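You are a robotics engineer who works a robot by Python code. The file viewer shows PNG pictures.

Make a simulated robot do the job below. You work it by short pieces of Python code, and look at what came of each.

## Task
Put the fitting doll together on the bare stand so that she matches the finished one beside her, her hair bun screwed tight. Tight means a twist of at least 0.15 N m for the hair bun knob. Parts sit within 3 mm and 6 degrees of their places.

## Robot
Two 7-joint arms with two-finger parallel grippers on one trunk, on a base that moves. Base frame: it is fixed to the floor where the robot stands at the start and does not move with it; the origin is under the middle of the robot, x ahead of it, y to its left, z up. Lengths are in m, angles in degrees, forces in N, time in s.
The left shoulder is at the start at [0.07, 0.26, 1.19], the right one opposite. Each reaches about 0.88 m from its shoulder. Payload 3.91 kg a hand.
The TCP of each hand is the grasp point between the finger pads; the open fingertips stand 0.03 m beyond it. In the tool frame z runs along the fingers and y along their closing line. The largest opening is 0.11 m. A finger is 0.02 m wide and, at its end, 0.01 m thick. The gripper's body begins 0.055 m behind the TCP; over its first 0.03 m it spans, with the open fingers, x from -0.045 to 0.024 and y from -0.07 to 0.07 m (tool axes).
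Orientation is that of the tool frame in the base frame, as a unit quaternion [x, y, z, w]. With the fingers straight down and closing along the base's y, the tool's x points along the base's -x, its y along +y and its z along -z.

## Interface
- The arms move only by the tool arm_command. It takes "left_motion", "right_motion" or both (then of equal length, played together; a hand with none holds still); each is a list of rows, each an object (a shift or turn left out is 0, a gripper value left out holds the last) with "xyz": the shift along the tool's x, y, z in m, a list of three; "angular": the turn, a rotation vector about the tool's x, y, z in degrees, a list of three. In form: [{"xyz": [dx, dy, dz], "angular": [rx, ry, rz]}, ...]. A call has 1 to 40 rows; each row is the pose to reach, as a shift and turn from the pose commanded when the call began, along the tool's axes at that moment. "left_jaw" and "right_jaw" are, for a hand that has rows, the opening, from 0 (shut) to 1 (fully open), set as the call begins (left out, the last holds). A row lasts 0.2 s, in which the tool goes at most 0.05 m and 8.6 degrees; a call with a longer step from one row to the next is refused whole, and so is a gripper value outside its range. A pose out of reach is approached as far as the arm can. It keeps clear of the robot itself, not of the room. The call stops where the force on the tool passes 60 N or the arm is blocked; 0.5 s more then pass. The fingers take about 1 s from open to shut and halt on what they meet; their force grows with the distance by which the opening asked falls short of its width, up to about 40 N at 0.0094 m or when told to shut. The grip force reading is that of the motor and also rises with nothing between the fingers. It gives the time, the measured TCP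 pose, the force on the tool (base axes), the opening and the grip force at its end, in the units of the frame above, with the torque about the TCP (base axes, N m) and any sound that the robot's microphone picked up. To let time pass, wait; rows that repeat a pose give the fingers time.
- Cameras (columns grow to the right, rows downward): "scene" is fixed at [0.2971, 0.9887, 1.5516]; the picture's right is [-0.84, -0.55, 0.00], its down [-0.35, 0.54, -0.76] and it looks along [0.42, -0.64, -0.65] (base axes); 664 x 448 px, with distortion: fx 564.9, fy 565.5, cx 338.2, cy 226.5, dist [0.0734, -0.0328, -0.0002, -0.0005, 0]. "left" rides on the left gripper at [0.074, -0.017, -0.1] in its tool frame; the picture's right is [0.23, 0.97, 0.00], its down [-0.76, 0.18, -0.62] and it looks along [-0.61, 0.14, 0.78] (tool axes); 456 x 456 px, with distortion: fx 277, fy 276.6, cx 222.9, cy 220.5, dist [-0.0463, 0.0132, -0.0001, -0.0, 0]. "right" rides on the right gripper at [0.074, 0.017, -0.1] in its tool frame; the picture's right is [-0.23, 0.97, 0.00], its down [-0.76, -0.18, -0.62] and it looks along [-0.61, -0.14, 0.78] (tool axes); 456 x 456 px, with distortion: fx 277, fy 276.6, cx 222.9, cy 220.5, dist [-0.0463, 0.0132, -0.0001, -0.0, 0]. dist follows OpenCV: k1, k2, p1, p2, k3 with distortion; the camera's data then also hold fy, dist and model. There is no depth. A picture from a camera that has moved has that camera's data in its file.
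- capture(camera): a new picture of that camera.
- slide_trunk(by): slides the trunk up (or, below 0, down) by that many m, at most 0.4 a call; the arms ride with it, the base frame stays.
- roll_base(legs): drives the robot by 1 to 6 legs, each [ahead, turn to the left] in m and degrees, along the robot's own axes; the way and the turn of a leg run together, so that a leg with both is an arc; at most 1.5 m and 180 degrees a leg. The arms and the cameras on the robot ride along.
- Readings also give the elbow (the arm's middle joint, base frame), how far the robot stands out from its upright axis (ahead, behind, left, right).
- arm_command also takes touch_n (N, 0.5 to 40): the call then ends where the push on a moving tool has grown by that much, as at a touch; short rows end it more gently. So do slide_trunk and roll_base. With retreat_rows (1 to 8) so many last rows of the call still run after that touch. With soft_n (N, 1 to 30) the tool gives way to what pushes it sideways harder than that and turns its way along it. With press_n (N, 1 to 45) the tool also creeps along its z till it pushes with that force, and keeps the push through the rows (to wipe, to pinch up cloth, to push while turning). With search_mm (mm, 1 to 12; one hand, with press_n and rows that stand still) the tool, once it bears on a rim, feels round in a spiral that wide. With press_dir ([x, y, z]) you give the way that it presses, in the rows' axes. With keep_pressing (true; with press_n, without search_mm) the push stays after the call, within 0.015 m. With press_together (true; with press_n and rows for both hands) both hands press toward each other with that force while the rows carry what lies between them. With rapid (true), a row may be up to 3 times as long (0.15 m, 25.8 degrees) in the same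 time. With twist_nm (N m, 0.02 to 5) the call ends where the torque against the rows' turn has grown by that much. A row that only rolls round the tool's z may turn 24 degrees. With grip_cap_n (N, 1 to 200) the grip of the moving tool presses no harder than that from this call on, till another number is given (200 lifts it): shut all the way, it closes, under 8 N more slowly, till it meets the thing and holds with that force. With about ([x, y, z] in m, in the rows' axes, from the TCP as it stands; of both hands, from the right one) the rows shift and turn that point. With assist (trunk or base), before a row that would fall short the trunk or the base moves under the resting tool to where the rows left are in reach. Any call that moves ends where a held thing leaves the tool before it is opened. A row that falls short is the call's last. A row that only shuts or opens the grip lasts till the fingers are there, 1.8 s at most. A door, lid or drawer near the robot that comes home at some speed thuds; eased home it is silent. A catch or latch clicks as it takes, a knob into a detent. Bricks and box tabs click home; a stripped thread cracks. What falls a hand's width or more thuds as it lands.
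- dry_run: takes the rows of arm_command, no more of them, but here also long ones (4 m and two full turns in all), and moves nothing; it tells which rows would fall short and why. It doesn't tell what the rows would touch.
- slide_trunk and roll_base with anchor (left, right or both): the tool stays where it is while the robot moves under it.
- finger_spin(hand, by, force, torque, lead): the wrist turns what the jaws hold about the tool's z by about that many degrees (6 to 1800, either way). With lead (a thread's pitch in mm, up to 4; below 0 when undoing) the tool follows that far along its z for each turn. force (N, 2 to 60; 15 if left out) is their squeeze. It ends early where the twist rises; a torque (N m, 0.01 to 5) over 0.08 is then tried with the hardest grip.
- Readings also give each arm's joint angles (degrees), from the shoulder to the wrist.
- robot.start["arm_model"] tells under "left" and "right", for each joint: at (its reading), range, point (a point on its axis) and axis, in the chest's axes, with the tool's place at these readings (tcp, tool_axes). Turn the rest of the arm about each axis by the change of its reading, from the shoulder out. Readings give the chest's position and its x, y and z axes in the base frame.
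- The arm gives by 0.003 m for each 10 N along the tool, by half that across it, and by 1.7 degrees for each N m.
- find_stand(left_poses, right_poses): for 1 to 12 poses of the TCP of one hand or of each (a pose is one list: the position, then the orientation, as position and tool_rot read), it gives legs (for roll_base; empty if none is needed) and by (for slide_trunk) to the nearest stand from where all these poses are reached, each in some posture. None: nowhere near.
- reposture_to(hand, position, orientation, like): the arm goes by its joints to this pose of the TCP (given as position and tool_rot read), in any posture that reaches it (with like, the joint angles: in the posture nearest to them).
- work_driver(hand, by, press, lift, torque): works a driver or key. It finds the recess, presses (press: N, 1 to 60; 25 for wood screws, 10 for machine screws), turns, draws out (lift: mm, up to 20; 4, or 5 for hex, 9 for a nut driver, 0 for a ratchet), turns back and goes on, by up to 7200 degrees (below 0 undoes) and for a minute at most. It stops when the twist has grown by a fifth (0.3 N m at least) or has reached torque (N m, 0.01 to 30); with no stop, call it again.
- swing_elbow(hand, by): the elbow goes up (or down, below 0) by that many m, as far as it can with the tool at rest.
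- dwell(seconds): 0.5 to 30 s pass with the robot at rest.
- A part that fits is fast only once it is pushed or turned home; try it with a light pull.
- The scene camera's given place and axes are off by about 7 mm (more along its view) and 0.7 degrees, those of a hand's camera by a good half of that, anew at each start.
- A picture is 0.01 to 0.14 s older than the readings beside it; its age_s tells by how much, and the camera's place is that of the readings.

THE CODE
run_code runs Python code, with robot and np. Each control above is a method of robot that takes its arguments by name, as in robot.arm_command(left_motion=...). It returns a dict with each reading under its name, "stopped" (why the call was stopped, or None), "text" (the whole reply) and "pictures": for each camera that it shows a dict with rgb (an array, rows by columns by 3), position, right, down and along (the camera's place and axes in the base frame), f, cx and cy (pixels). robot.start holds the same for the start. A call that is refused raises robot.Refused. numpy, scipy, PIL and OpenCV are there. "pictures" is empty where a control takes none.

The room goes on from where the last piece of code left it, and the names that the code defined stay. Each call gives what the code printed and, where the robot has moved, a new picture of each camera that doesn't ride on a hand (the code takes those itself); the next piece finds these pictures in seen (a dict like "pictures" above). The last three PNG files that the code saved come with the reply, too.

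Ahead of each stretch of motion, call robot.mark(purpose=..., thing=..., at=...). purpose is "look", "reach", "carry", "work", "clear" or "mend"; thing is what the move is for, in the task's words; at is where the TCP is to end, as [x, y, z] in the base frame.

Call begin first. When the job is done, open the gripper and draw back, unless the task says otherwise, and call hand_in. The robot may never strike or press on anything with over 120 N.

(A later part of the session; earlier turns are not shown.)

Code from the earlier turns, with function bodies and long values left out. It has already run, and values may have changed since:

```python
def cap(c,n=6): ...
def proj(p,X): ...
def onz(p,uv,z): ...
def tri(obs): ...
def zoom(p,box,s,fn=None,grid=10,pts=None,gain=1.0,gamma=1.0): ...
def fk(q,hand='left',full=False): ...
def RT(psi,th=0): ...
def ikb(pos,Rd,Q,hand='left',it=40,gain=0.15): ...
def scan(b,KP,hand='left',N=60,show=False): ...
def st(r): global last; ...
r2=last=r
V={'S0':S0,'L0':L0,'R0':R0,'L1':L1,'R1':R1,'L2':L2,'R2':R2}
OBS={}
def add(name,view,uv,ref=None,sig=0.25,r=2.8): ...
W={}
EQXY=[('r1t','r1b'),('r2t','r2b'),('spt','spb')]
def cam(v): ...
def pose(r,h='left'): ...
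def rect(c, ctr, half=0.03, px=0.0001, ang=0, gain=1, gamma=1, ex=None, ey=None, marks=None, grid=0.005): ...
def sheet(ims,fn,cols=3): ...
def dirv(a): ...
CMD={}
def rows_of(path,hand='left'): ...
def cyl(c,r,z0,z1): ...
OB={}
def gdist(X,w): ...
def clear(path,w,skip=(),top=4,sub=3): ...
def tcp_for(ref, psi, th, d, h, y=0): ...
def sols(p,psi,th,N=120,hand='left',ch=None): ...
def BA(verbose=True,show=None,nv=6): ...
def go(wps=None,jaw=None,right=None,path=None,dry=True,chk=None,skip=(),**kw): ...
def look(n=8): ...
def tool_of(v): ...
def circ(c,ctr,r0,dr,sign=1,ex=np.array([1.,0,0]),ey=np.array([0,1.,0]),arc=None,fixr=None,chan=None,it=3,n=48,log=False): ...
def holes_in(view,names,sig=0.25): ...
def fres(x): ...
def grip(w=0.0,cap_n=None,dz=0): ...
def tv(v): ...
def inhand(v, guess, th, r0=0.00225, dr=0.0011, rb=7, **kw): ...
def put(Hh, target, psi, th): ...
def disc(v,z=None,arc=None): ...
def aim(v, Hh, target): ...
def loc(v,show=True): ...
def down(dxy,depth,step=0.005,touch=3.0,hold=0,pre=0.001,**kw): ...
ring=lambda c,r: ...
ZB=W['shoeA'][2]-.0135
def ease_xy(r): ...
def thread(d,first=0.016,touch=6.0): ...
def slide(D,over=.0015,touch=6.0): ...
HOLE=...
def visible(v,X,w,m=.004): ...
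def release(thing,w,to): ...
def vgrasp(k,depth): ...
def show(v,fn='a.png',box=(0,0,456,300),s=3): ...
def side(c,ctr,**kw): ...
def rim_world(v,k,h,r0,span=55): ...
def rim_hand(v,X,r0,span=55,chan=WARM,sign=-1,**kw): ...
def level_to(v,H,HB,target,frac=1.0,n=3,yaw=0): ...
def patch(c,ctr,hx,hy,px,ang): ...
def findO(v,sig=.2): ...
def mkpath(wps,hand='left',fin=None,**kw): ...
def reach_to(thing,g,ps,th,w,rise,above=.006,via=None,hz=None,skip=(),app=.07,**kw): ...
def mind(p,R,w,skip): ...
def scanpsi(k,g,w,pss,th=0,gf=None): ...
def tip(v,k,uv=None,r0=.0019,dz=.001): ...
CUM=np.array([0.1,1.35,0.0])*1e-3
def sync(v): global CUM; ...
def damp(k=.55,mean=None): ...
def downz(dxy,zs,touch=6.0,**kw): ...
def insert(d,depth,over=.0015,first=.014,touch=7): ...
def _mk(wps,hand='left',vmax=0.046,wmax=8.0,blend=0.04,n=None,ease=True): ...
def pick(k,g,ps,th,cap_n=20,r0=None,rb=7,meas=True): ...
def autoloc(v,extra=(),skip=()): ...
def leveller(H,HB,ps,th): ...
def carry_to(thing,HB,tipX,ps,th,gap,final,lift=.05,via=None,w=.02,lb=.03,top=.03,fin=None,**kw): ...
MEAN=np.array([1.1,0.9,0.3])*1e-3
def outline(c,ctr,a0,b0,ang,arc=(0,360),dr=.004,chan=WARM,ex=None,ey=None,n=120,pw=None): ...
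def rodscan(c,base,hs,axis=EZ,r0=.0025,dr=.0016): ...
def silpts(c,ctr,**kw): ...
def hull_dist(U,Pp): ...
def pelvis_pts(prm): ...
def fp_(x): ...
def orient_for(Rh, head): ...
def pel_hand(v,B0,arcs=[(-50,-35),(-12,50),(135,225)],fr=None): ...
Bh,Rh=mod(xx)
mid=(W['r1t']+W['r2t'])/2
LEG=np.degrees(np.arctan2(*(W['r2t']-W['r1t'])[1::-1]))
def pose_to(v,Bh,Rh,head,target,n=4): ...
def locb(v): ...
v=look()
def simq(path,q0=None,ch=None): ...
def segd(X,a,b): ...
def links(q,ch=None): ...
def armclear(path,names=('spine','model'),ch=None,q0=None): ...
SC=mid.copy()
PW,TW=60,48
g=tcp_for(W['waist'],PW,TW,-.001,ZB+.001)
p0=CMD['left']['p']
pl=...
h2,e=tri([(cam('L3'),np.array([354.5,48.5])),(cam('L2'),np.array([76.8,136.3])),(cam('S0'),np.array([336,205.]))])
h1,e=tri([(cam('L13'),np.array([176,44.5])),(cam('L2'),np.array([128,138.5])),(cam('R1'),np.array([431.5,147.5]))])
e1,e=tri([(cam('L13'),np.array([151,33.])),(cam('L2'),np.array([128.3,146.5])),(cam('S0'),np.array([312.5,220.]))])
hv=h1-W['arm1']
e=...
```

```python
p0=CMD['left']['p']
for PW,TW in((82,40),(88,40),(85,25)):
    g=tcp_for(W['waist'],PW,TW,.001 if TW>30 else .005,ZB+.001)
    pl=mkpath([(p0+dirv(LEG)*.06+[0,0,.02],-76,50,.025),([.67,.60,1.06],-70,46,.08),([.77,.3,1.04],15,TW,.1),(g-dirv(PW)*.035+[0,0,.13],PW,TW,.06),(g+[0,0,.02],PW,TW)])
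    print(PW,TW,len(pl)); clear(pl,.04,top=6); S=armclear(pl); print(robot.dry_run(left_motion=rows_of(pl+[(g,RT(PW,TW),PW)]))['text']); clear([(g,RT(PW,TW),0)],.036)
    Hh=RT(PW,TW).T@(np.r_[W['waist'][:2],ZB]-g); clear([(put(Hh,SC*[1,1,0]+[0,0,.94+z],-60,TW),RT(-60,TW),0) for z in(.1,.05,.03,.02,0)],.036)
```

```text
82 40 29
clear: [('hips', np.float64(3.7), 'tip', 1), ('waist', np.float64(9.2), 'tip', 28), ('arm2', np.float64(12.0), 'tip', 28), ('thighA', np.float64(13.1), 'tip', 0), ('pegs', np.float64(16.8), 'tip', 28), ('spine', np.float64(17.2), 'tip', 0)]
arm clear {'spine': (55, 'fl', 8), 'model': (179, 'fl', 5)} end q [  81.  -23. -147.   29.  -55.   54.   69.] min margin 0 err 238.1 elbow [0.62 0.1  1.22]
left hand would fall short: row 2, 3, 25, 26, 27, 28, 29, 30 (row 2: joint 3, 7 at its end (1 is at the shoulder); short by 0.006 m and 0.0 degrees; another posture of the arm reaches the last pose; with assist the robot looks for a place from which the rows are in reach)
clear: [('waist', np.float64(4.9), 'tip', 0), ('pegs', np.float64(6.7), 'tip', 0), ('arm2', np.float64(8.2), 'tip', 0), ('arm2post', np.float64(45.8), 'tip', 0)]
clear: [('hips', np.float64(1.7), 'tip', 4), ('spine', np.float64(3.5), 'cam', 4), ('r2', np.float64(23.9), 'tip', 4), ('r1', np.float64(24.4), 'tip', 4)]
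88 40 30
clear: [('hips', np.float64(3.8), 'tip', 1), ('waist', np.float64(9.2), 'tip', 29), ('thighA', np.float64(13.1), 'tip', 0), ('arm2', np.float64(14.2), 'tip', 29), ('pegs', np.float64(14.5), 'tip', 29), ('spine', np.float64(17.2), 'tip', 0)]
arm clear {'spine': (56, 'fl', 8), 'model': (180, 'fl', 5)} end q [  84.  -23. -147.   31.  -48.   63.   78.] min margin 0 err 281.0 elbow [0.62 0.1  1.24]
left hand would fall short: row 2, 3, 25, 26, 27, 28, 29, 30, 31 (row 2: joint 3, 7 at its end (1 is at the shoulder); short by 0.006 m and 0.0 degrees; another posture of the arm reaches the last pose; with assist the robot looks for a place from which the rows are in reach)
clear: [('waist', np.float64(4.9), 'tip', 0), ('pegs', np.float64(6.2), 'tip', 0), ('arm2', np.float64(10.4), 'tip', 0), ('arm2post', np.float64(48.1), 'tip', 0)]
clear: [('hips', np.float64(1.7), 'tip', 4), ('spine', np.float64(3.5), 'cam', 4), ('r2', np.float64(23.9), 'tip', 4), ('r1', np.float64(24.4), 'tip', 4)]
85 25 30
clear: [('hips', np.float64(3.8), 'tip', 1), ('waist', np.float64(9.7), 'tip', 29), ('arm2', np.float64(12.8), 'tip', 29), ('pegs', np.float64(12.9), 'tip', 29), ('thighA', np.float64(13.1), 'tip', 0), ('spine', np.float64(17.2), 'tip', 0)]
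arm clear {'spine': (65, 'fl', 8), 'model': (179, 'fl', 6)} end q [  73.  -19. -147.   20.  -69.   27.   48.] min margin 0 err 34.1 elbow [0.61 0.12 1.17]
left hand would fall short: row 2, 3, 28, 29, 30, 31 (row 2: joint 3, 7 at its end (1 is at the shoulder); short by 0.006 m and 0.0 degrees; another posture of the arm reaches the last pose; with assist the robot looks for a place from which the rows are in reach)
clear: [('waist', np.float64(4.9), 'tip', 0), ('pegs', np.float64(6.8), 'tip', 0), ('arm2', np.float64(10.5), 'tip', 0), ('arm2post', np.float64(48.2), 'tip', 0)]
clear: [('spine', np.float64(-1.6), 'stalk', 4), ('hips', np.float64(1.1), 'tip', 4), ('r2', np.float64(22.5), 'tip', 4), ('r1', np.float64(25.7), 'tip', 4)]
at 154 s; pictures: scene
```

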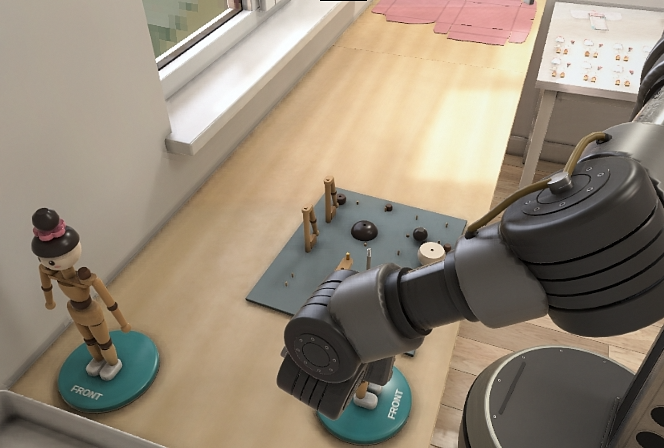

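```python
KP=[('w82/40',tcp_for(W['waist'],82,40,.001,ZB+.001),82,40),('w80/24',tcp_for(W['waist'],80,24,.005,ZB+.001),80,24),('w72/24',tcp_for(W['waist'],72,24,.005,ZB+.001),72,24),('w95/0',W['waist']+[0,0,.017],95,0),
('wP',(.53,.57,1.14),-55,42),('wP2',(.53,.57,.965),-55,42),('chest-',(.695,.38,.84),-80,25),('chest+',(.695,.36,.84),100,25),('chP-',(.537,.562,1.17),-77,25),('chP+',(.543,.542,1.17),103,25),('chP+2',(.543,.542,1.0),103,25),
('arm2',(.823,.22,.915),100,0),('armP-',(.53,.59,1.05),-77,0),('armP+',(.55,.515,1.05),103,0),('top',(.54,.552,1.17),13,0),('capB',(.733,.123,.82),0,0),('head',(.583,.228,.83),13,0)]
print([k[0] for k in KP])
for b in[(.214,0,0,1.3),(.214,0,0,1.24),(.214,0,0,1.38),(.27,0,0,1.3),(.27,0,0,1.36),(.214,0,-10,1.3),(.26,-.01,-8,1.34)]: scan(b,KP,N=80)
```

```text
['w82/40', 'w80/24', 'w72/24', 'w95/0', 'wP', 'wP2', 'chest-', 'chest+', 'chP-', 'chP+', 'chP+2', 'arm2', 'armP-', 'armP+', 'top', 'capB', 'head']
(0.214, 0, 0, 1.3) N  -1  -1  12  23  19  14  32  13  26  12  17  24  28  18  23  26  25
(0.214, 0, 0, 1.3) F  -1  -1  -1  -1  33  42  -1  -1  25  10  15  -1  28  19  21  -1  -1
(0.214, 0, 0, 1.3) D  16  20  21  21  -1  15  -1  -1  -1  -1  -1   1  -1  -1  -1   9   0
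(0.214, 0, 0, 1.24) N   7   9  10  23  12  24  35  10  19  15  13  22  27  17  26  25  18
(0.214, 0, 0, 1.24) F  -1  -1  -1  -1  29  38  -1  -1  19   8  13  -1  26  18  16  -1  -1
(0.214, 0, 0, 1.24) D  13   7   9   9  -1   8  -1  -1  -1  -1  -1  -1  -1  -1  -1  -1  -1
(0.214, 0, 0, 1.38) N  -1   3   2   6  26   7  29  15  29  12  19  26  29  23  22  29  30
(0.214, 0, 0, 1.38) F  -1  -1  -1  -1  37  38  -1  -1  27  12  -1  -1  19  23  22  -1  -1
(0.214, 0, 0, 1.38) D  -1  14  18  21  -1  17  10  12  -1  -1  -1  16   9   0  -1  20  15
(0.27, 0, 0, 1.3) N   5  10  12  26  16  25  33  11  25   4   8  24  21  10  15  26  18
(0.27, 0, 0, 1.3) F  -1  -1  -1  -1  26  38  -1  -1  22   3   8  -1  21  10  15  -1  -1
(0.27, 0, 0, 1.3) D   6   9  11  12  -1   8  23  -1  -1  -1  -1  -1  -1  -1  -1   5   1
(0.27, 0, 0, 1.36) N  16  13  14  29  22  17  30  14  29   4  14  26  24  14  14  28  26
(0.27, 0, 0, 1.36) F  -1  -1  -1  -1  29  41  -1  -1  23   3   4  -1  24  14  14  -1  -1
(0.27, 0, 0, 1.36) D  18  22  24  20  -1   9  13   6  -1  -1  -1   4  -1  -1  -1  16  12
(0.214, 0, -10, 1.3) N   8  13  15  27  10  25  33  12  21   8  12  24  26  15  20  27  20
(0.214, 0, -10, 1.3) F  -1  -1  -1  -1  20  38  -1  -1  19   7  12  -1  25  15  18  -1  -1
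(0.214, 0, -10, 1.3) D  11  11  12  13  -1  -1  22  -1  -1  -1  -1  -1  -1  -1  -1   5   1
(0.26, -0.01, -8, 1.34) N   9  15  15  29  13  28  30  13  25   3  12  26  25  13  16  27  22
(0.26, -0.01, -8, 1.34) F  -1  -1  -1  -1  20  44  -1  -1  15   2  12  -1  24  13  16  -1  -1
(0.26, -0.01, -8, 1.34) D  12  13  15  17  -1   3  18   4  -1  -1  -1  -1  -1  -1  -1  11  10
at 154 s; pictures: none, as the robot has not moved
```

```python
p0=CMD['left']['p']
def wpath(PW,TW):
    g=tcp_for(W['waist'],PW,TW,-.0005 if TW>30 else .005,ZB+.001)
    return g,mkpath([(p0+dirv(LEG)*.042+[0,0,.06],-73,47,.03),([.66,.585,1.07],-62,44,.08),([.77,.3,1.04],10,40,.1),(g-dirv(PW)*.03+[0,0,.13],PW-3,TW,.06),(g+[0,0,.02],PW,TW)])
for PW,TW in((72,45),(68,45),(64,45),(72,24)):
    g,pl=wpath(PW,TW)
    print(PW,TW,len(pl)); clear(pl,.04,top=5); S=armclear(pl); print(robot.dry_run(left_motion=rows_of(pl+[(g,RT(PW,TW),PW)]))['text']); clear([(g,RT(PW,TW),0)],.033)
    Hh=RT(PW,TW).T@(np.r_[W['waist'][:2],ZB]-g); clear([(put(Hh,SC*[1,1,0]+[0,0,.94+z],-60,TW),RT(-60,TW),0) for z in(.1,.05,.03,.02,0)],.036)
c=cam('L3'); print(circ(c,W['waist']-[0,0,.007],.013,.003,sign=1,arc=[(-60,60),(140,240)]), circ(c,W['waist'],.011,.002,sign=0))
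```

```text
72 45 26
clear: [('hips', np.float64(3.7), 'tip', 1), ('arm2', np.float64(8.1), 'tip', 25), ('waist', np.float64(9.1), 'tip', 25), ('spine', np.float64(9.6), 'tip', 3), ('r2', np.float64(18.6), 'tip', 0)]
arm clear {'spine': (53, 'fl', 7), 'model': (202, 'fl', 5)} end q [  75.  -23. -147.   25.  -64.   40.   58.] min margin 0 err 190.8 elbow [0.61 0.1  1.18]
left hand would fall short: row 22, 23, 24, 25, 26, 27 (row 22: joint 2, 5 at its end (1 is at the shoulder); short by 0.003 m and 1.0 degrees; another posture of the arm reaches the last pose; with assist the robot looks for a place from which the rows are in reach)
clear: [('waist', np.float64(3.3), 'tip', 0), ('arm2', np.float64(4.4), 'tip', 0), ('pegs', np.float64(6.2), 'finger', 0), ('capB', np.float64(32.1), 'body', 0)]
clear: [('hips', np.float64(1.9), 'tip', 4), ('spine', np.float64(12.9), 'cam', 4), ('r1', np.float64(23.7), 'tip', 4), ('r2', np.float64(24.5), 'tip', 4)]
68 45 26
clear: [('hips', np.float64(3.7), 'tip', 1), ('arm2', np.float64(6.5), 'tip', 25), ('waist', np.float64(9.3), 'tip', 25), ('spine', np.float64(9.4), 'tip', 3), ('r2', np.float64(18.6), 'tip', 0)]
arm clear {'spine': (53, 'fl', 7), 'model': (202, 'fl', 5)} end q [  66.  -23. -147.   17.  -75.   12.   40.] min margin 0 err 75.4 elbow [0.59 0.1  1.14]
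left hand would fall short: row 24 (row 24: the arm would meet the robot's body; short by 0.018 m and 0.0 degrees; another posture of the arm reaches the last pose; with assist the robot looks for a place from which the rows are in reach)
clear: [('arm2', np.float64(3.0), 'tip', 0), ('waist', np.float64(3.4), 'tip', 0), ('pegs', np.float64(7.3), 'finger', 0), ('capB', np.float64(28.7), 'body', 0)]
clear: [('hips', np.float64(1.9), 'tip', 4), ('spine', np.float64(12.9), 'cam', 4), ('r1', np.float64(23.7), 'tip', 4), ('r2', np.float64(24.5), 'tip', 4)]
64 45 25
clear: [('hips', np.float64(3.7), 'tip', 1), ('arm2', np.float64(4.8), 'tip', 24), ('waist', np.float64(9.2), 'tip', 24), ('spine', np.float64(9.7), 'tip', 3), ('r2', np.float64(18.6), 'tip', 0)]
arm clear {'spine': (53, 'fl', 7), 'model': (202, 'fl', 5)} end q [  68.  -21. -139.   23.  -77.  -12.   33.] min margin 0 err 4.2 elbow [0.6  0.1  1.15]
left hand would fall short: row 26 (row 26: the arm would meet the robot's body; short by 0.019 m and 0.0 degrees; another posture of the arm reaches the last pose; with assist the robot looks for a place from which the rows are in reach)
clear: [('arm2', np.float64(1.6), 'tip', 0), ('waist', np.float64(3.3), 'tip', 0), ('pegs', np.float64(8.7), 'finger', 0), ('capB', np.float64(27.0), 'body', 0)]
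clear: [('hips', np.float64(1.9), 'tip', 4), ('spine', np.float64(12.9), 'cam', 4), ('r1', np.float64(23.7), 'tip', 4), ('r2', np.float64(24.5), 'tip', 4)]
72 24 27
clear: [('hips', np.float64(3.7), 'tip', 1), ('arm2', np.float64(7.7), 'tip', 26), ('spine', np.float64(9.6), 'tip', 3), ('waist', np.float64(9.7), 'tip', 26), ('pegs', np.float64(18.1), 'tip', 26)]
arm clear {'spine': (53, 'fl', 7), 'model': (202, 'fl', 5)} end q [  77.   -9. -127.   38.  -72.   -1.   37.] min margin 0 err 3.4 elbow [0.64 0.17 1.2 ]
every row is in reach
clear: [('waist', np.float64(3.3), 'tip', 0), ('arm2', np.float64(6.4), 'tip', 0), ('pegs', np.float64(10.7), 'tip', 0), ('arm2post', np.float64(42.3), 'tip', 0)]
clear: [('spine', np.float64(-2.8), 'stalk', 4), ('hips', np.float64(1.1), 'tip', 4), ('r2', np.float64(22.5), 'tip', 4), ('r1', np.float64(25.6), 'tip', 4)]
(array([0.838 , 0.1582, 0.7969]), np.float64(0.013433202579000063), np.float64(0.14464733946465824)) (array([0.8369, 0.1596, 0.8039]), np.float64(0.011195481905011339), np.float64(0.13533638363265532))
at 154 s; pictures: scene
```

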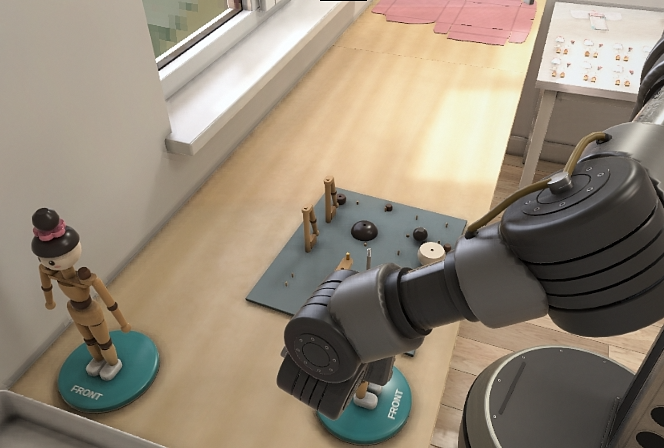

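```python
def unload(dz):
    global CUM
    CMD['left']['p']=CMD['left']['p']-[0,0,dz]; CUM=CUM-[0,0,dz]
unload(.0025); p0=CMD['left']['p']; PW,TW=73,24
robot.mark(purpose='clear',thing='pelvis',at=(p0+dirv(LEG)*.045+[0,0,.06]).tolist()); grip(.042,dz=.002)
p0=CMD['left']['p']; g=tcp_for(W['waist'],PW,TW,.005,ZB+.001)
pl=mkpath([(p0+dirv(LEG)*.052+[0,0,.065],-73,47,.025),([.66,.59,1.07],-62,44,.08),([.77,.3,1.04],10,36,.1),(g-dirv(PW)*.025+[0,0,.13],PW-3,TW,.06),(g+[0,0,.028],PW,TW)])
robot.mark(purpose='reach',thing='waist bead',at=g.tolist())
armclear(pl); r=go(path=pl,chk=.042)
v=look(); autoloc(v); show(v,'b.png')
S50=cap('scene',16); V['S50']=S50; cs=cam(S50)
zoom(S50,(335,240,405,420),8,'c.png',gamma=.8,pts=proj(cs,[SC*[1,1,0]+[0,0,z] for z in(.9105,.9405,1.095)]))
```

```text
t 154.7 stopped None | L [0.5355, 0.5649, 0.9404] [0.713, -0.558, 0.335, 0.262] F [0.3, -0.1, 0.1] T [-0.02, 0.02, 0.04] w 0.0419 gf 0.0 q [77.2, 89.1, -116.2, 81.9, -40.3, 54.4, -165.8] chest [0.2126, 0.0002, 1.2999]
  >> ["left joints allow a turn about the tool's z of: [0.0, -330.0]"]
   read-cmd mm [-1.2 -1.6 -1. ] deg [-0.2  -0.12  0.07] rows 1
arm clear {'spine': (56, 'fl', 7), 'model': (202, 'fl', 6)} end q [  78.   -9. -126.   38.  -73.   -1.   37.] min margin 0 err 18.7 elbow [0.64 0.18 1.2 ]
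clear: [('hips', np.float64(4.7), 'tip', 1), ('arm2', np.float64(10.0), 'tip', 26), ('waist', np.float64(16.4), 'tip', 26), ('spine', np.float64(16.6), 'tip', 3)]
t 160.7 stopped None | L [0.8352, 0.1483, 0.8485] [0.785, 0.583, 0.165, -0.125] F [0.2, -0.6, 0.3] T [0.04, -0.01, -0.04] w 0.0419 gf 0.0 q [78.4, -10.6, -131.2, 38.6, -71.0, 3.0, 39.8] chest [0.2132, 0.0008, 1.3002]
  >> ["left joints allow a turn about the tool's z of: [220.0, -320.0]"]
   read-cmd mm [ 0.8 -3.4 -0.4] deg [-0.03  0.24  0.25] rows 27
loc L50 [ 0.72 -0.75  0.58 -0.01 -0.01 -0.03] {'hair': [0.0, -0.2], 'waist': [-0.0, 0.3]}
sync L50 [ 0.39 -1.47 -0.24] cum [ 1.5 -0.3  0.7] [73.18 23.95]
at 161 s; pictures: scene, b.png, c.png
```

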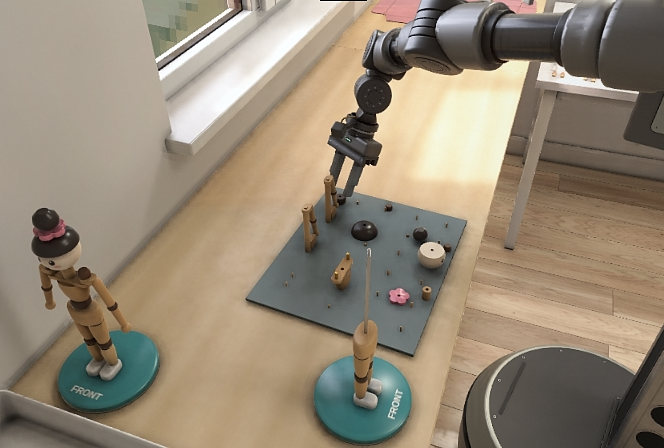

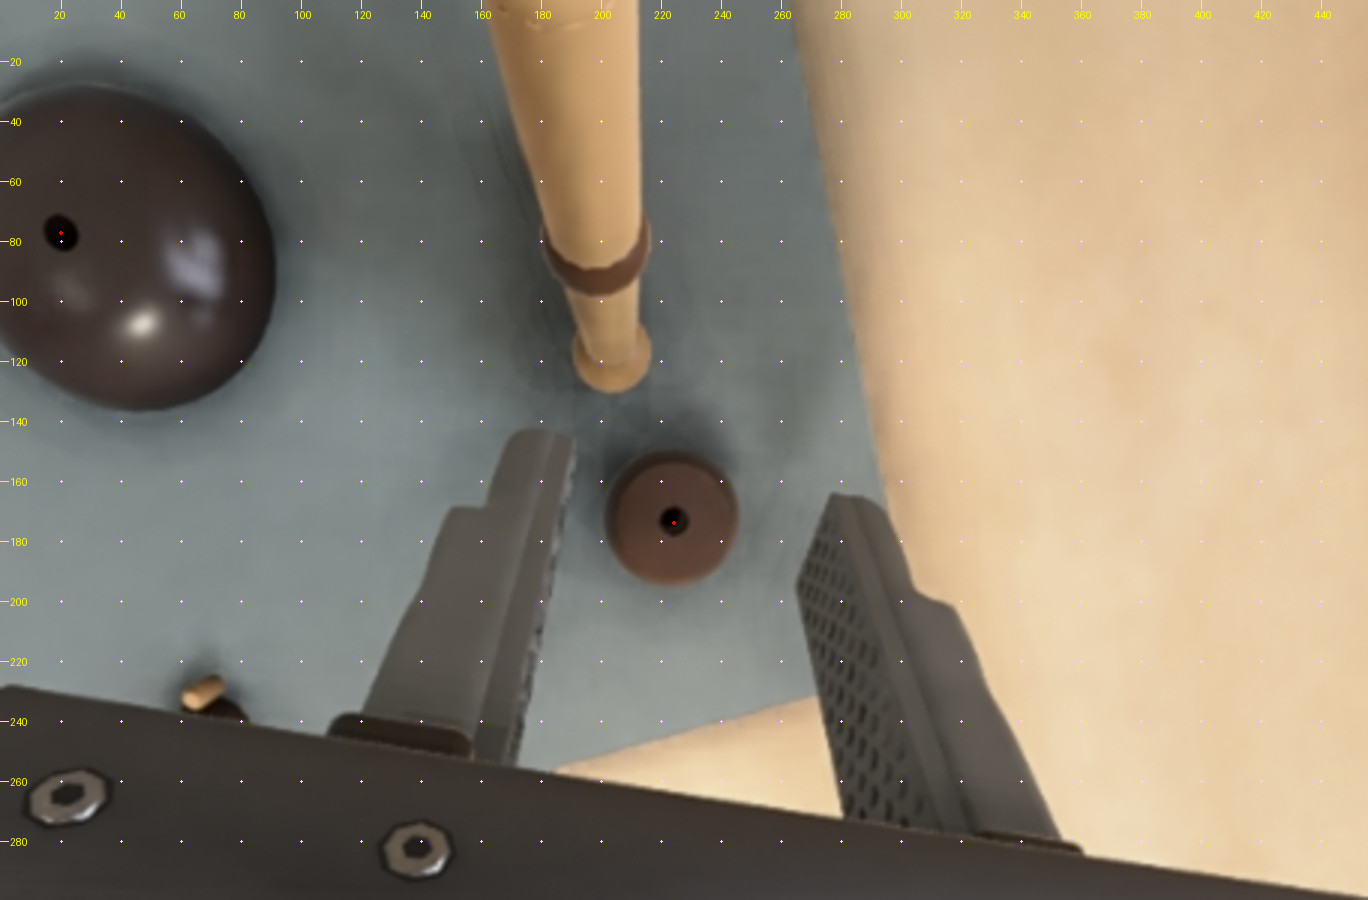

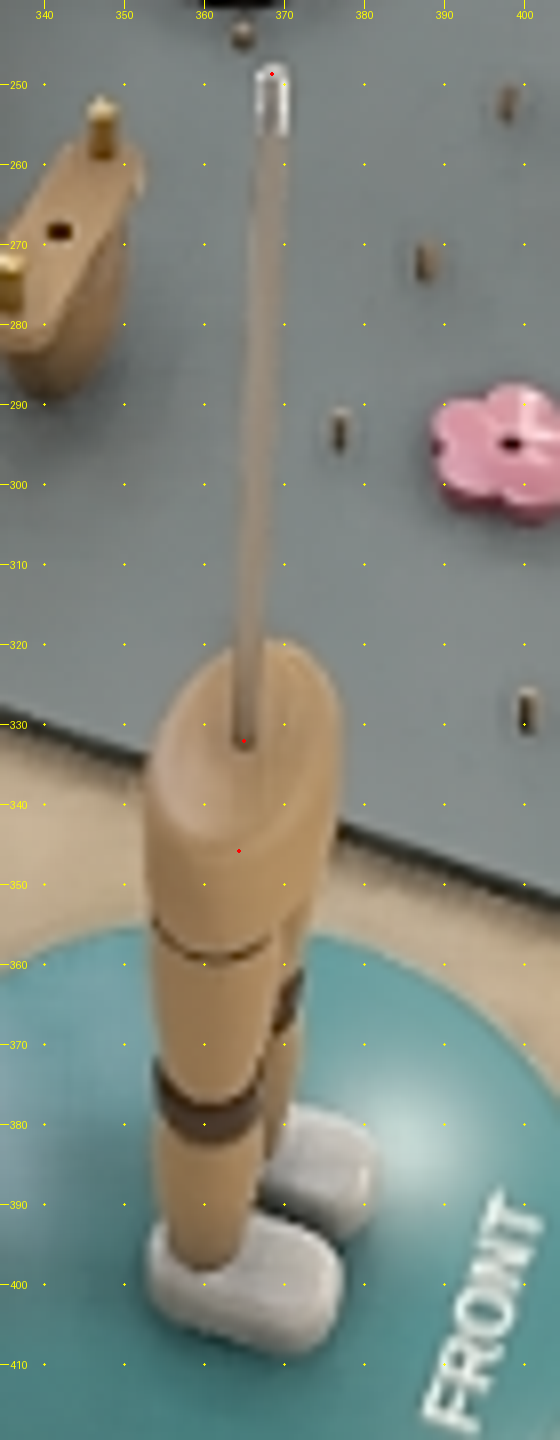

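```python
OBS['st']={'S50':(np.array([368.4,248.9]),.5)}; W['st']=SC*[1,1,0]+[0,0,1.095]
pl=mkpath([(g+.5*(CUM-MEAN),PW,TW)],vmax=.012); r=go(path=pl,jaw=.035,chk=.036)
Gc=RT(PW,TW).T@(W['waist']-g); r=grip(0,20); v=vk=look(); autoloc(v,skip=['waist']); p,R=tool_of(v); G=R.T@(W['waist']-p); print(Gc*1e3,G*1e3)
H,ex,ey,up=inhand(v,(G+Gc)/2,TW,r0=.0027,rb=8); HOLE.pop('waist'); OB.pop('waist'); HW=W['waist'][2]-ZB; print(HW); HB=H-up*.0152
PS=-55; p0=CMD['left']['p']; hov=put(HB,W['st']+dirv(PS)*.021+[0,0,.012],PS,TW)
pl=mkpath([(p0+[0,-.008,.13],PW,TW,.06),([.72,.33,1.14],15,TW,.1),(hov+dirv(PS)*.03+[0,0,.015],PS,TW,.025),(hov,PS,TW)])
full=pl+[(put(HB,W['st']+[0,0,z],PS,TW),RT(PS,TW),PS) for z in(.005,-.04,-.08,-.13)]
print(len(pl),robot.dry_run(left_motion=rows_of(full))['text']); armclear(full); clear(pl,.026)
sheet([rect(tv(vk),H,ex=-ey,ey=ex,half=.02,px=.00005,gamma=.6,marks=ring(H,.0027))],'a.png')
```

```text
clear: [('waist', np.float64(5.1), 'tip', 4), ('arm2', np.float64(6.6), 'tip', 3), ('pegs', np.float64(9.6), 'tip', 4), ('arm2post', np.float64(43.0), 'tip', 4)]
t 161.9 stopped None | L [0.8343, 0.1507, 0.8196] [0.785, 0.583, 0.165, -0.125] F [-0.6, -0.7, 0.3] T [-0.01, 0.0, 0.01] w 0.0349 gf 0.1 q [73.6, -13.3, -134.7, 29.5, -68.6, 5.6, 36.5] chest [0.2133, 0.0003, 1.3001]
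  >> ["left joints allow a turn about the tool's z of: [220.0, -160.0]"]
   read-cmd mm [-0.2 -0.5 -1.5] deg [-0.03  0.24  0.25] rows 5
t 162.9 stopped None | L [0.8342, 0.1512, 0.8198] [0.785, 0.583, 0.165, -0.126] F [0.2, 0.2, 0.3] T [0.01, -0.02, 0.0] w 0.0253 gf 17.9 q [73.7, -13.2, -134.6, 29.8, -68.6, 5.4, 36.6] chest [0.2133, 0.0004, 1.3002]
  >> ["left joints allow a turn about the tool's z of: [220.0, -160.0]"]
   read-cmd mm [-0.3  0.  -1.3] deg [0.06 0.31 0.27] rows 1
[ 0.431   0.     18.8646] [-0.5878  1.4253 17.2249]
in hand [ 0.53  0.28 18.31] r 2.78 e 0.03 px [231.0657 183.1056]
0.015415354419311966
23 left hand would fall short: row 19, 20, 21, 22, 23, 24, 25, 26, 27 (row 19: joint 5 at its end (1 is at the shoulder); short by 0.027 m and 8.0 degrees; another posture of the arm reaches the last pose; with assist the robot looks for a place from which the rows are in reach)
arm clear {'spine': (15, 'fl', 26), 'model': (307, 'fl', 26)} end q [  76.  101.  -92.  110.  -57.   14. -134.] min margin 0 err 59.6 elbow [0.25 0.64 1.31]
clear: [('arm2', np.float64(7.7), 'tip', 0), ('pegs', np.float64(16.2), 'tip', 0), ('spine', np.float64(21.2), 'tip', 22), ('arm2post', np.float64(44.8), 'tip', 0)]
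at 163 s; pictures: scene, a.png
```

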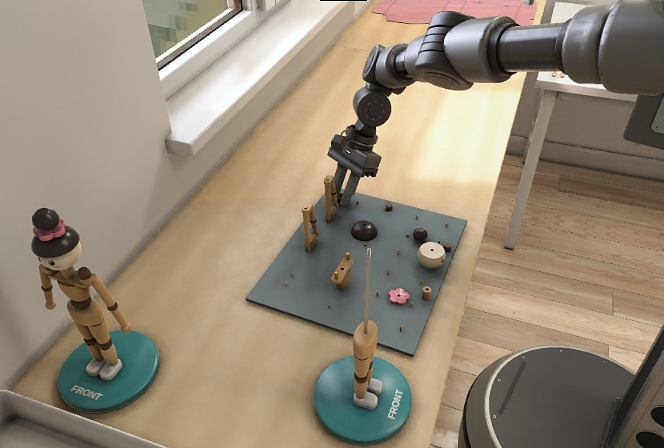

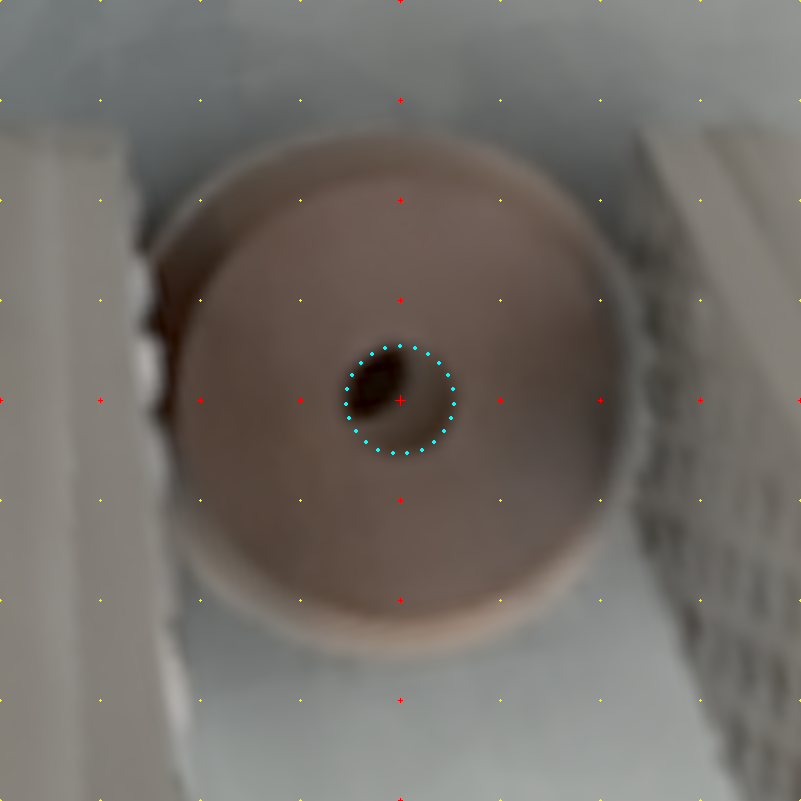

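```python
def shifted(path,dz): return [(p-[0,0,dz],R,ps) for p,R,ps in path]
def trial(wps,tail,dz,names=('spine',)):
    c0=dict(CMD['left']); CMD['left']['p']=c0['p']+[0,0,dz]; pl=mkpath(wps); CMD['left']=c0
    t=robot.dry_run(left_motion=rows_of(shifted(pl+tail,dz)))['text']; return pl,t
for dz in(.08,.12):
  for PS in(-77,-55):
    hov=put(HB,W['st']+dirv(PS)*.021+[0,0,.012],PS,TW); tail=[(put(HB,W['st']+[0,0,z],PS,TW),RT(PS,TW),PS) for z in(.005,-.04,-.08,-.13)]
    for nm,wps in(('a',[(p0+[0,-.01,.15],PW,TW,.05),([.73,.33,1.11],0,TW,.1),(hov+dirv(PS)*.03+[0,0,.012],PS,TW,.025),(hov,PS,TW)]),
                  ('b',[(p0+[0,-.01,.15],PW,TW,.05),([.73,.38,1.05],-40,TW,.1),([.64,.5,1.14],PS,TW,.06),(hov,PS,TW)])):
        pl,t=trial(wps,tail,dz); print(dz,PS,nm,len(pl),t[:150])
```

```text
0.08 -77 a 24 every row is in reach
0.08 -77 b 26 every row is in reach
0.08 -55 a 22 every row is in reach
0.08 -55 b 24 every row is in reach
0.12 -77 a 23 every row is in reach
0.12 -77 b 25 every row is in reach
0.12 -55 a 21 every row is in reach
0.12 -55 b 23 every row is in reach
at 163 s; pictures: scene
```

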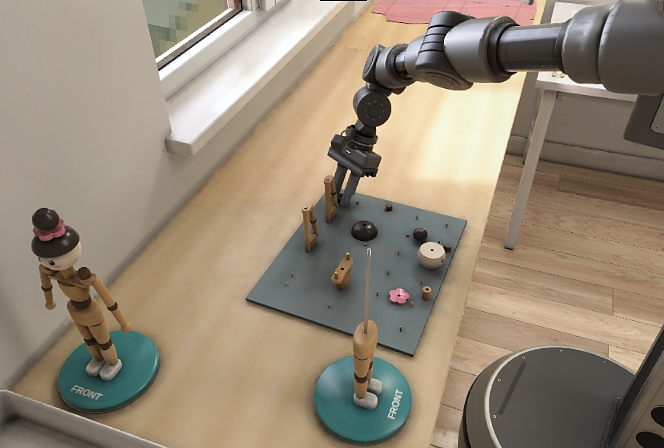

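```python
PS=-58
robot.mark(purpose='carry',thing='waist bead',at=put(HB,SC*[1,1,0]+[0,0,.965],PS,TW).tolist())
r=robot.slide_trunk(by=.09); st(r); CMD['left']['p']=CMD['left']['p']+[0,0,.09]; CMD['right']['p']=CMD['right']['p']+[0,0,.09]; print(pose(r)[0]-CMD['left']['p'])
hov=put(HB,W['st']+dirv(PS)*.021+[0,0,.012],PS,TW)
pl=mkpath([(p0+[0,-.01,.15],PW,TW,.05),([.73,.33,1.11],0,TW,.1),(hov+dirv(PS)*.03+[0,0,.014],PS,TW,.025),(hov,PS,TW)])
armclear(pl); r=go(path=pl,chk=.026)
v=look(); print(v); findO(v)
zoom(V[v],(130,100,330,280),7,'b.png',grid=10,pts=proj(cam(v),[W['st']-[0,0,z] for z in(0,.05,.1,.155)]+[W['O']]))
```

```text
t 164.6 stopped None | L [0.8341, 0.1496, 0.9084] [0.785, 0.583, 0.166, -0.125] F [0.4, -0.6, -0.2] T [0.01, 0.0, -0.02] w 0.0253 gf 18.7 q [73.2, -12.8, -131.8, 29.1, -69.5, 2.9, 34.9] chest [0.2149, 0.0002, 1.3899]
[-0.0004 -0.0016 -0.0027]
arm clear {'spine': (121, 'fl', 21), 'model': (324, 'fl', 16)} end q [ 114.  100. -110.  113.  -78.   14. -133.] min margin 5 err 0.0 elbow [0.25 0.64 1.36]
clear: [('spine', np.float64(21.1), 'tip', 21), ('arm2', np.float64(31.2), 'tip', 0), ('arm2post', np.float64(46.9), 'tip', 0), ('pegs', np.float64(93.6), 'tip', 0)]
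t 169.7 stopped None | L [0.5467, 0.5424, 1.1383] [0.856, -0.473, 0.182, 0.1] F [0.9, 0.1, 1.3] T [0.02, 0.02, -0.02] w 0.0253 gf 18.2 q [114.4, 100.4, -110.6, 113.1, -77.4, 14.1, -132.7] chest [0.2121, 0.0008, 1.3955]
  >> ["left joints allow a turn about the tool's z of: [40.0, -300.0]"]
   read-cmd mm [-0.8  1.2 -0.4] deg [ 0.05 -0.03  0.16] rows 22
L52
O match 0.32
at 170 s; pictures: scene, b.png
```

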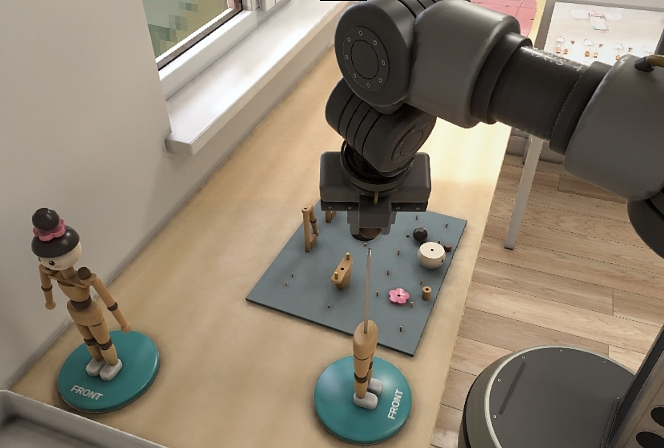

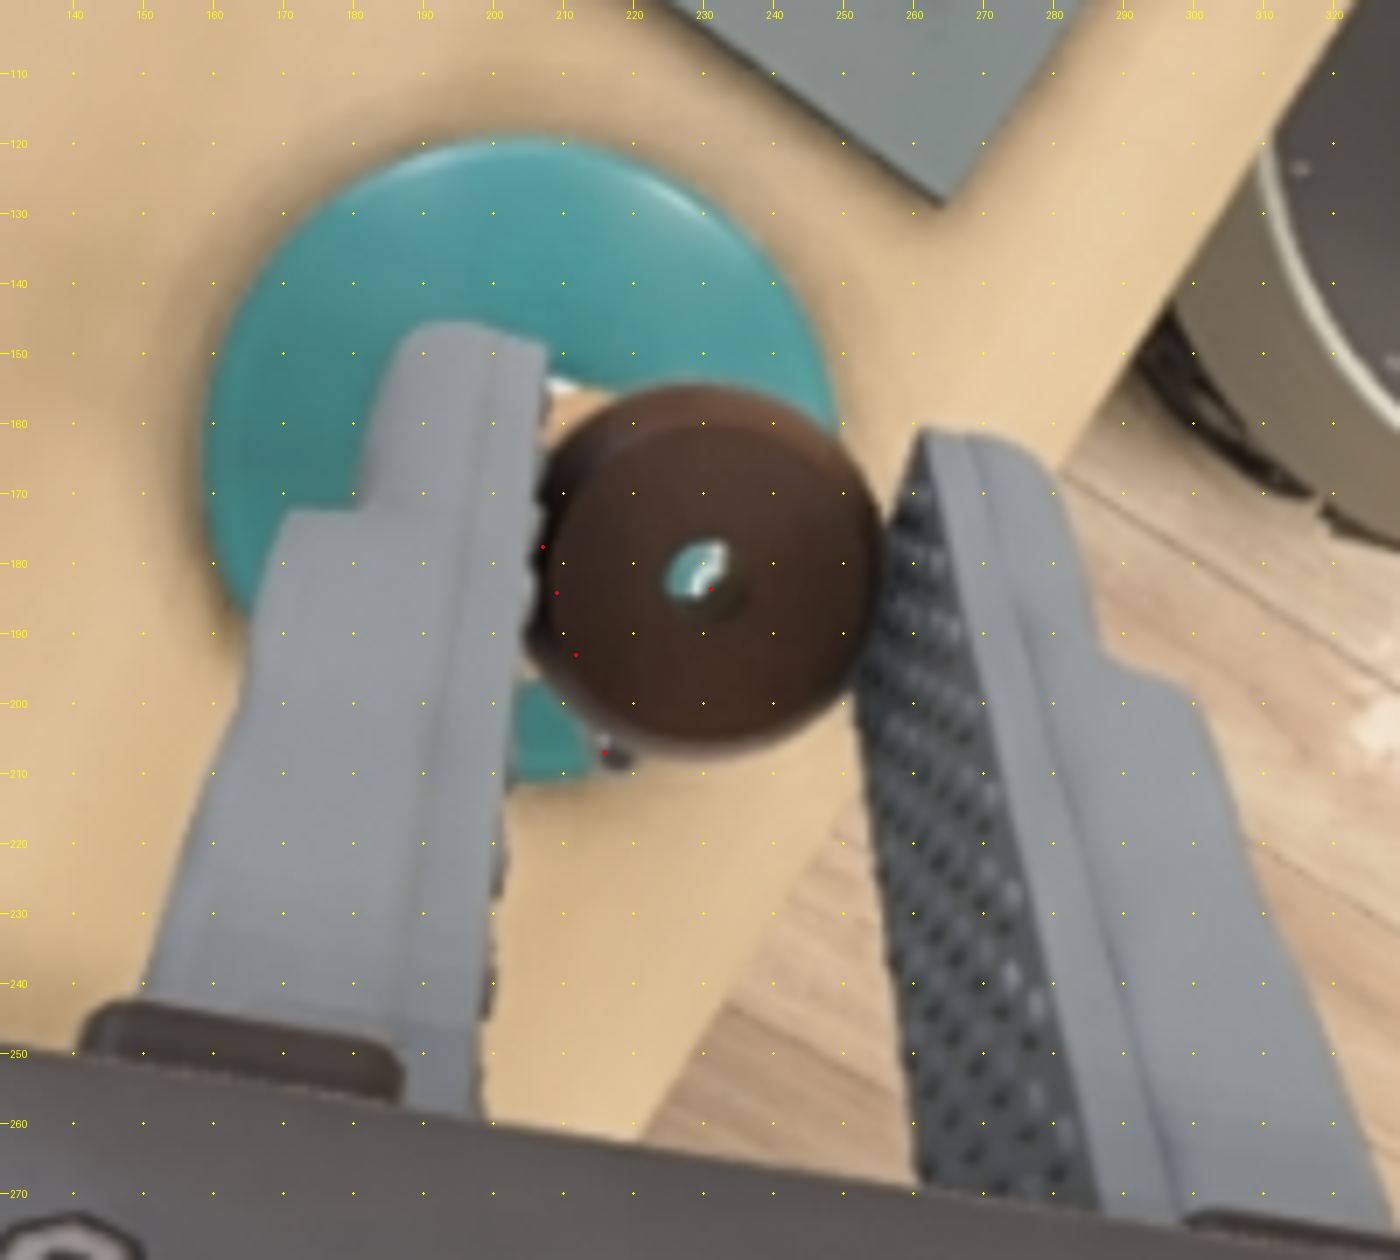

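```python
W['disc']=np.r_[SC[:2],.7945]
def findD(v,arc=None,sig=.2):
    c=cam(v); w=V[v]['last']['left_grip_width'] if 'last' in V[v] else .11
    if arc is None:
        a=np.arange(0,360,6); X=W['disc']+.0742*np.array([dirv(t) for t in a]); g=c['f32']@np.array([1,-.5,-.5]); ok=[]
        for t,x in zip(a,X):
            ui=proj(c,x-.005*dirv(t)); uo=proj(c,x+.005*dirv(t))
            ok.append(min(ui.min(),uo.min())>2 and max(ui.max(),uo.max())<453 and g[int(ui[1]),int(ui[0])]<-25 and g[int(uo[1]),int(uo[0])]>5)
        ok=np.array(ok); ok=ok&np.roll(ok,1)&np.roll(ok,-1); arc=[(t-2,t+2) for t in a[ok]]
    if len(arc)<15: print('disc: too little',len(arc)); return
    X,r_,e=circ(c,W['disc'],.0742,.004,sign=1,chan=[1,-.5,-.5],arc=arc,n=120); print('disc',v,len(arc),np.round((X-W['disc'])*1e3,2),'r %.2f e %.2f'%(r_*1e3,e)); OBS.setdefault('disc',{})[v]=(proj(c,X),sig if len(arc)>28 else sig*2)
for v_ in('L8','L9','L16','L20','L21','L26','L30','L34','L38','L42','L43'): findD(v_)
findD(v); add('c1',v,(264,128.8),sig=.7)
c=cam(v); X,r_,e=circ(c,onz(c,(217.6,208),1.095),.0012,.0007,sign=1); print(proj(c,X),r_,e); OBS['st'][v]=(np.array([217.7,208.0]),.4)
EQXY.append(('st','disc'))
BA(show=['st','disc','r1t','r2t','O'],nv=1); sync(v); d=aim(v,HB,W['st']); print(d)
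zoom(V[v],(205,195,232,220),30,'a.png',grid=5,pts=[proj(cam(v),W['st'])])
```

```text
disc L8 37 [-0.01  0.03  0.  ] r 74.14 e 0.05
disc L9 40 [-0.19 -0.57  0.  ] r 74.07 e 0.05
disc L16 42 [-0.23 -0.14  0.  ] r 74.11 e 0.05
disc L20 48 [0.13 0.59 0.  ] r 74.48 e 0.05
disc L21 46 [-0.02  0.21  0.  ] r 74.14 e 0.05
disc L26 40 [-0.1   0.12  0.  ] r 74.16 e 0.05
disc L30 38 [-0.05  0.21  0.  ] r 74.32 e 0.05
disc L34 41 [ 0.02 -0.07  0.  ] r 74.15 e 0.05
disc L38 34 [ 0.15 -0.47  0.  ] r 74.25 e 0.04
disc L42 48 [ 0.39 -0.76  0.  ] r 74.22 e 0.05
disc L43 43 [ 0.57 -0.84  0.  ] r 74.21 e 0.04
disc L52 30 [ 0.28 -1.4   0.  ] r 74.47 e 0.05
[217.6672 207.8101] 0.0011851208755553162 0.08775368626892599
cost 97.0 n 436
scene [-0.52 -0.17 -3.15 -0.06  0.11 -0.11] +- [1.2  1.69 1.47 0.09 0.07 0.08]
left [-3.44  2.39  6.07  0.33  0.2  -0.17] +- [0.13 0.24 0.4  0.04 0.03 0.04]
L52 [ 0.55  0.37 -0.22  0.04  0.03 -0.  ]
st [0.5402 0.552  1.096 ] [0.3 0.2 1.2] {}
disc [0.5404 0.5519 0.7925] [0.2 0.2 0.6] {}
r1t [0.5432 0.5399 0.9216] [0.2 0.2 0.5] {}
r2t [0.5375 0.5643 0.9215] [0.2 0.2 0.5] {}
O [0.4897 0.5404 0.7963] [0.2 0.2 0.5] {}
sync L52 [-2.21  1.4   0.92] cum [-0.7  1.1  1.6] [-57.91  24.11]
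[-0.0091  0.0163 -0.012 ]
at 170 s; pictures: a.png
```

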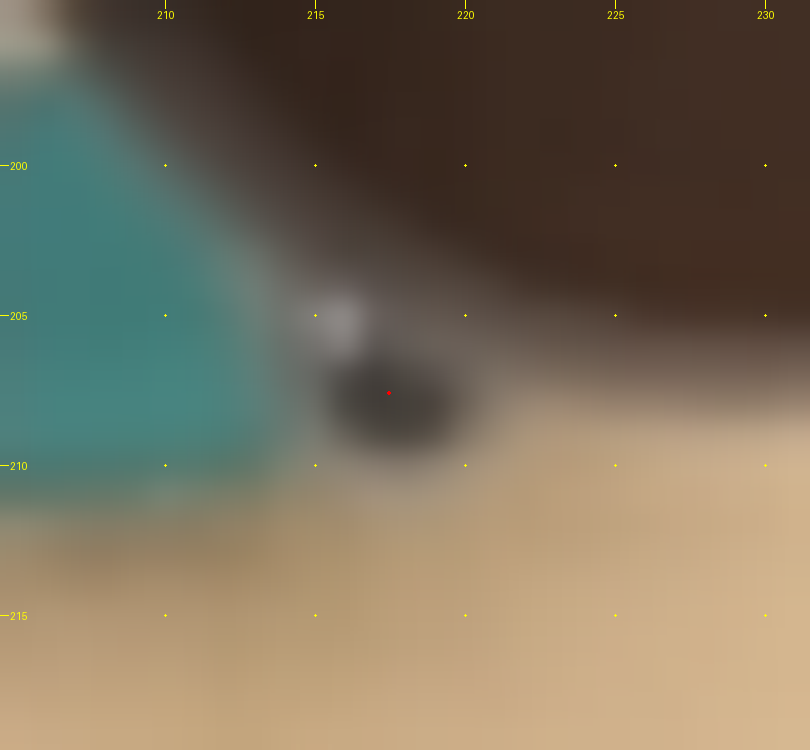

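```python
def over(v,Hh,target,n=4,k=.55):
    d=aim(v,Hh,target)+damp(k); c=CMD['left']; out=[]
    for f in np.arange(1,n+1)/n:
        fx=np.sin(min(1,f*1.1)*np.pi/2)**1.3; fz=f*f*(3-2*f); out.append((c['p']+d*[fx,fx,fz],c['R'],c['psi']))
    return out
r=go(path=over(v,HB,W['st']+[0,0,.0045],n=5))
v=look(); findD(v); add('c1',v,proj(cam(v),W['c1']),sig=3); loc(v); sync(v); d=aim(v,HB,W['st']); print(d,damp())
p,R=tool_of(v)
sheet([rect(tv(v),HB,half=.008,px=.00002,ex=-ey,ey=ex,grid=.001,gamma=.6,marks=ring(HB,.0028)+ring(R.T@(W['st']-p),.0013)),zoom(V[v],(150,100,310,260),5,grid=20,pts=[proj(cam(v),W['c1'])])],'b.png')
```

```text
t 171.1 stopped None | L [0.5362, 0.5585, 1.1296] [0.856, -0.474, 0.182, 0.099] F [0.2, 1.4, 0.2] T [-0.01, -0.02, 0.03] w 0.0253 gf 18.5 q [108.1, 101.6, -108.2, 110.2, -74.6, 14.4, -137.2] chest [0.2128, 0.0011, 1.4004]
  >> ["left joints allow a turn about the tool's z of: [30.0, -310.0]"]
   read-cmd mm [ 1.1 -0.5 -2.6] deg [ 0.17 -0.1   0.09] rows 5
disc L53 33 [-0.41 -0.72  0.  ] r 74.55 e 0.09
loc L53 [ 0.28  0.49 -0.01  0.02 -0.01 -0.  ] {'c1': [0.4, -0.1], 'disc': [-0.1, 0.0]}
sync L53 [ 1.4   0.45 -1.61] cum [ 0.7  1.6 -0. ] [-58.    24.07]
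[-0.0004 -0.0006 -0.0029] [-0.0002  0.0004  0.    ]
at 171 s; pictures: scene, b.png
```

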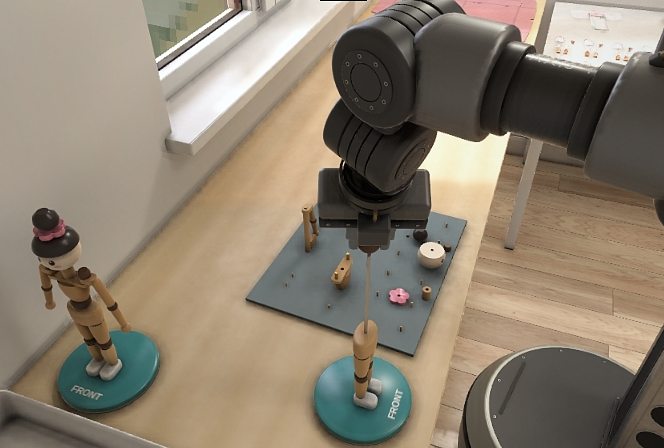

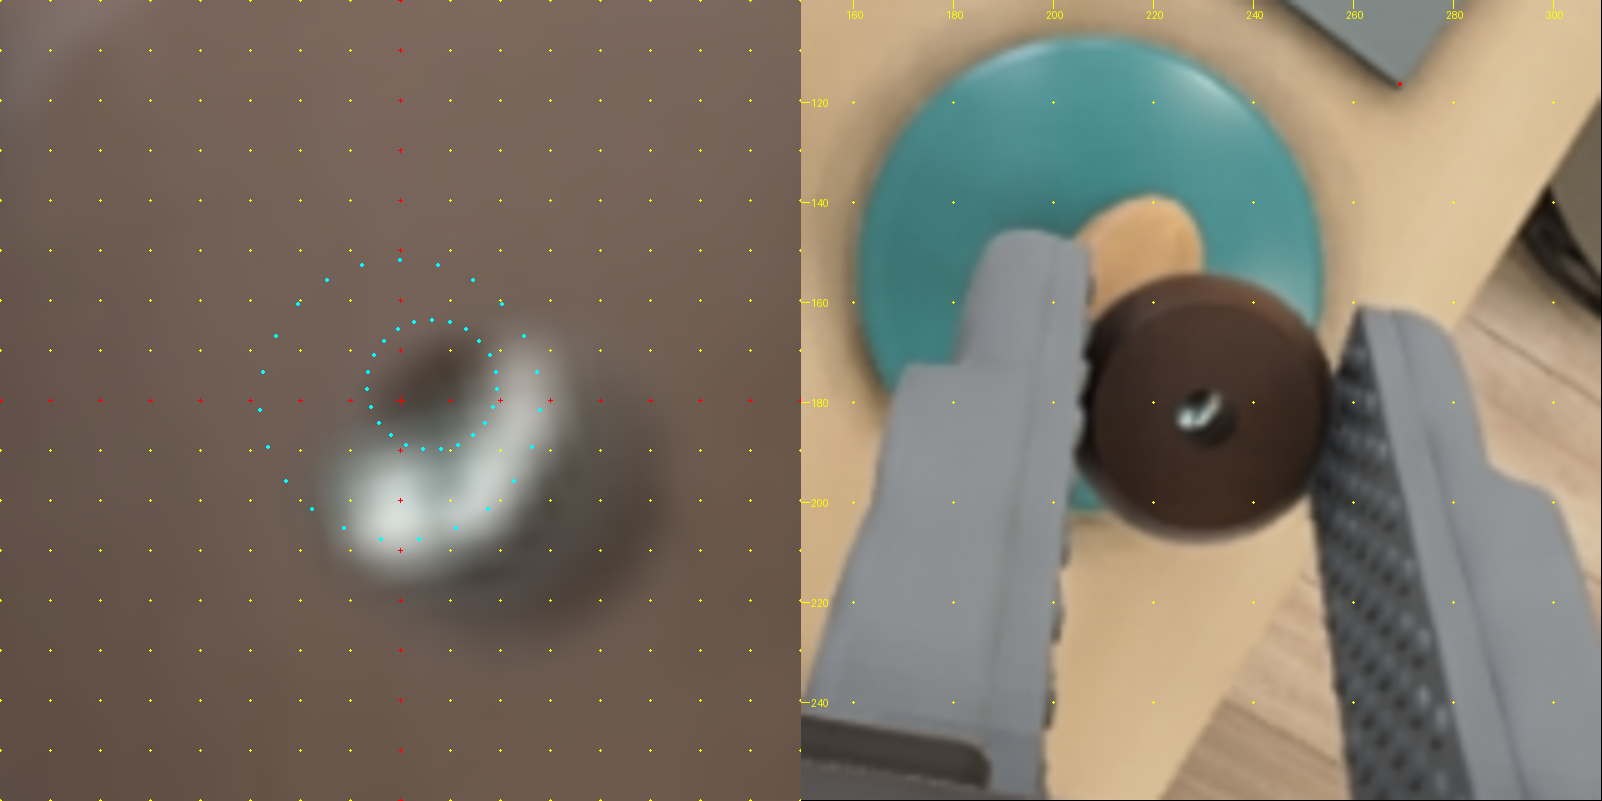

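```python
del OBS['c1'][v]
r,dz=thread(d+damp(.3),first=.018,touch=5)
if r['stopped'] is None:
    D=.133-d[2]-dz
    r=downz(ease_xy(last),list(np.linspace(0,D,int(np.ceil(D/.005))+1)[1:]),touch=7)
v=look(); findD(v); findO(v); loc(v); sync(v); print(aim(v,HB,W['st']),aim(v,HB,SC*[1,1,0]+[0,0,.9405]))
zoom(V[v],(100,20,400,300),3,'a.png',grid=20)
```

```text
t 173.0 stopped None | L [0.5367, 0.5567, 1.1121] [0.856, -0.473, 0.182, 0.099] F [-0.4, -0.6, 0.1] T [0.0, 0.0, -0.03] w 0.0253 gf 17.7 q [106.4, 101.2, -112.5, 109.6, -69.2, 13.0, -138.2] chest [0.2136, 0.0011, 1.4069]
  >> ["left joints allow a turn about the tool's z of: [30.0, -310.0]"]
   read-cmd mm [ 0.7 -2.4  0.4] deg [ 0.15 -0.09  0.19] rows 8
t 178.2 stopped None | L [0.5348, 0.5575, 0.9949] [0.856, -0.473, 0.182, 0.1] F [-0.3, -0.3, 0.2] T [-0.02, 0.02, -0.05] w 0.0253 gf 18.0 q [93.2, 92.3, -131.2, 100.9, -37.6, 12.1, -141.1] chest [0.2138, 0.0008, 1.4069]
  >> ["left joints allow a turn about the tool's z of: [30.0, -310.0]"]
   read-cmd mm [-1.2 -1.6  0.2] deg [ 0.05 -0.03  0.16] rows 24
disc L54 40 [ 0.82 -0.58  0.  ] r 74.70 e 0.05
O match 0.11 loc L54 [-0.67  0.47  0.04  0.01  0.02 -0.  ] {'disc': [0.0, 0.1]}
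sync L54 [-0.02  0.26  0.43] cum [0.6 1.8 0.4] [-57.94  24.12]
[ 0.0002 -0.0004  0.1326] [ 0.0003 -0.0003 -0.0229]
at 178 s; pictures: scene, a.png
```

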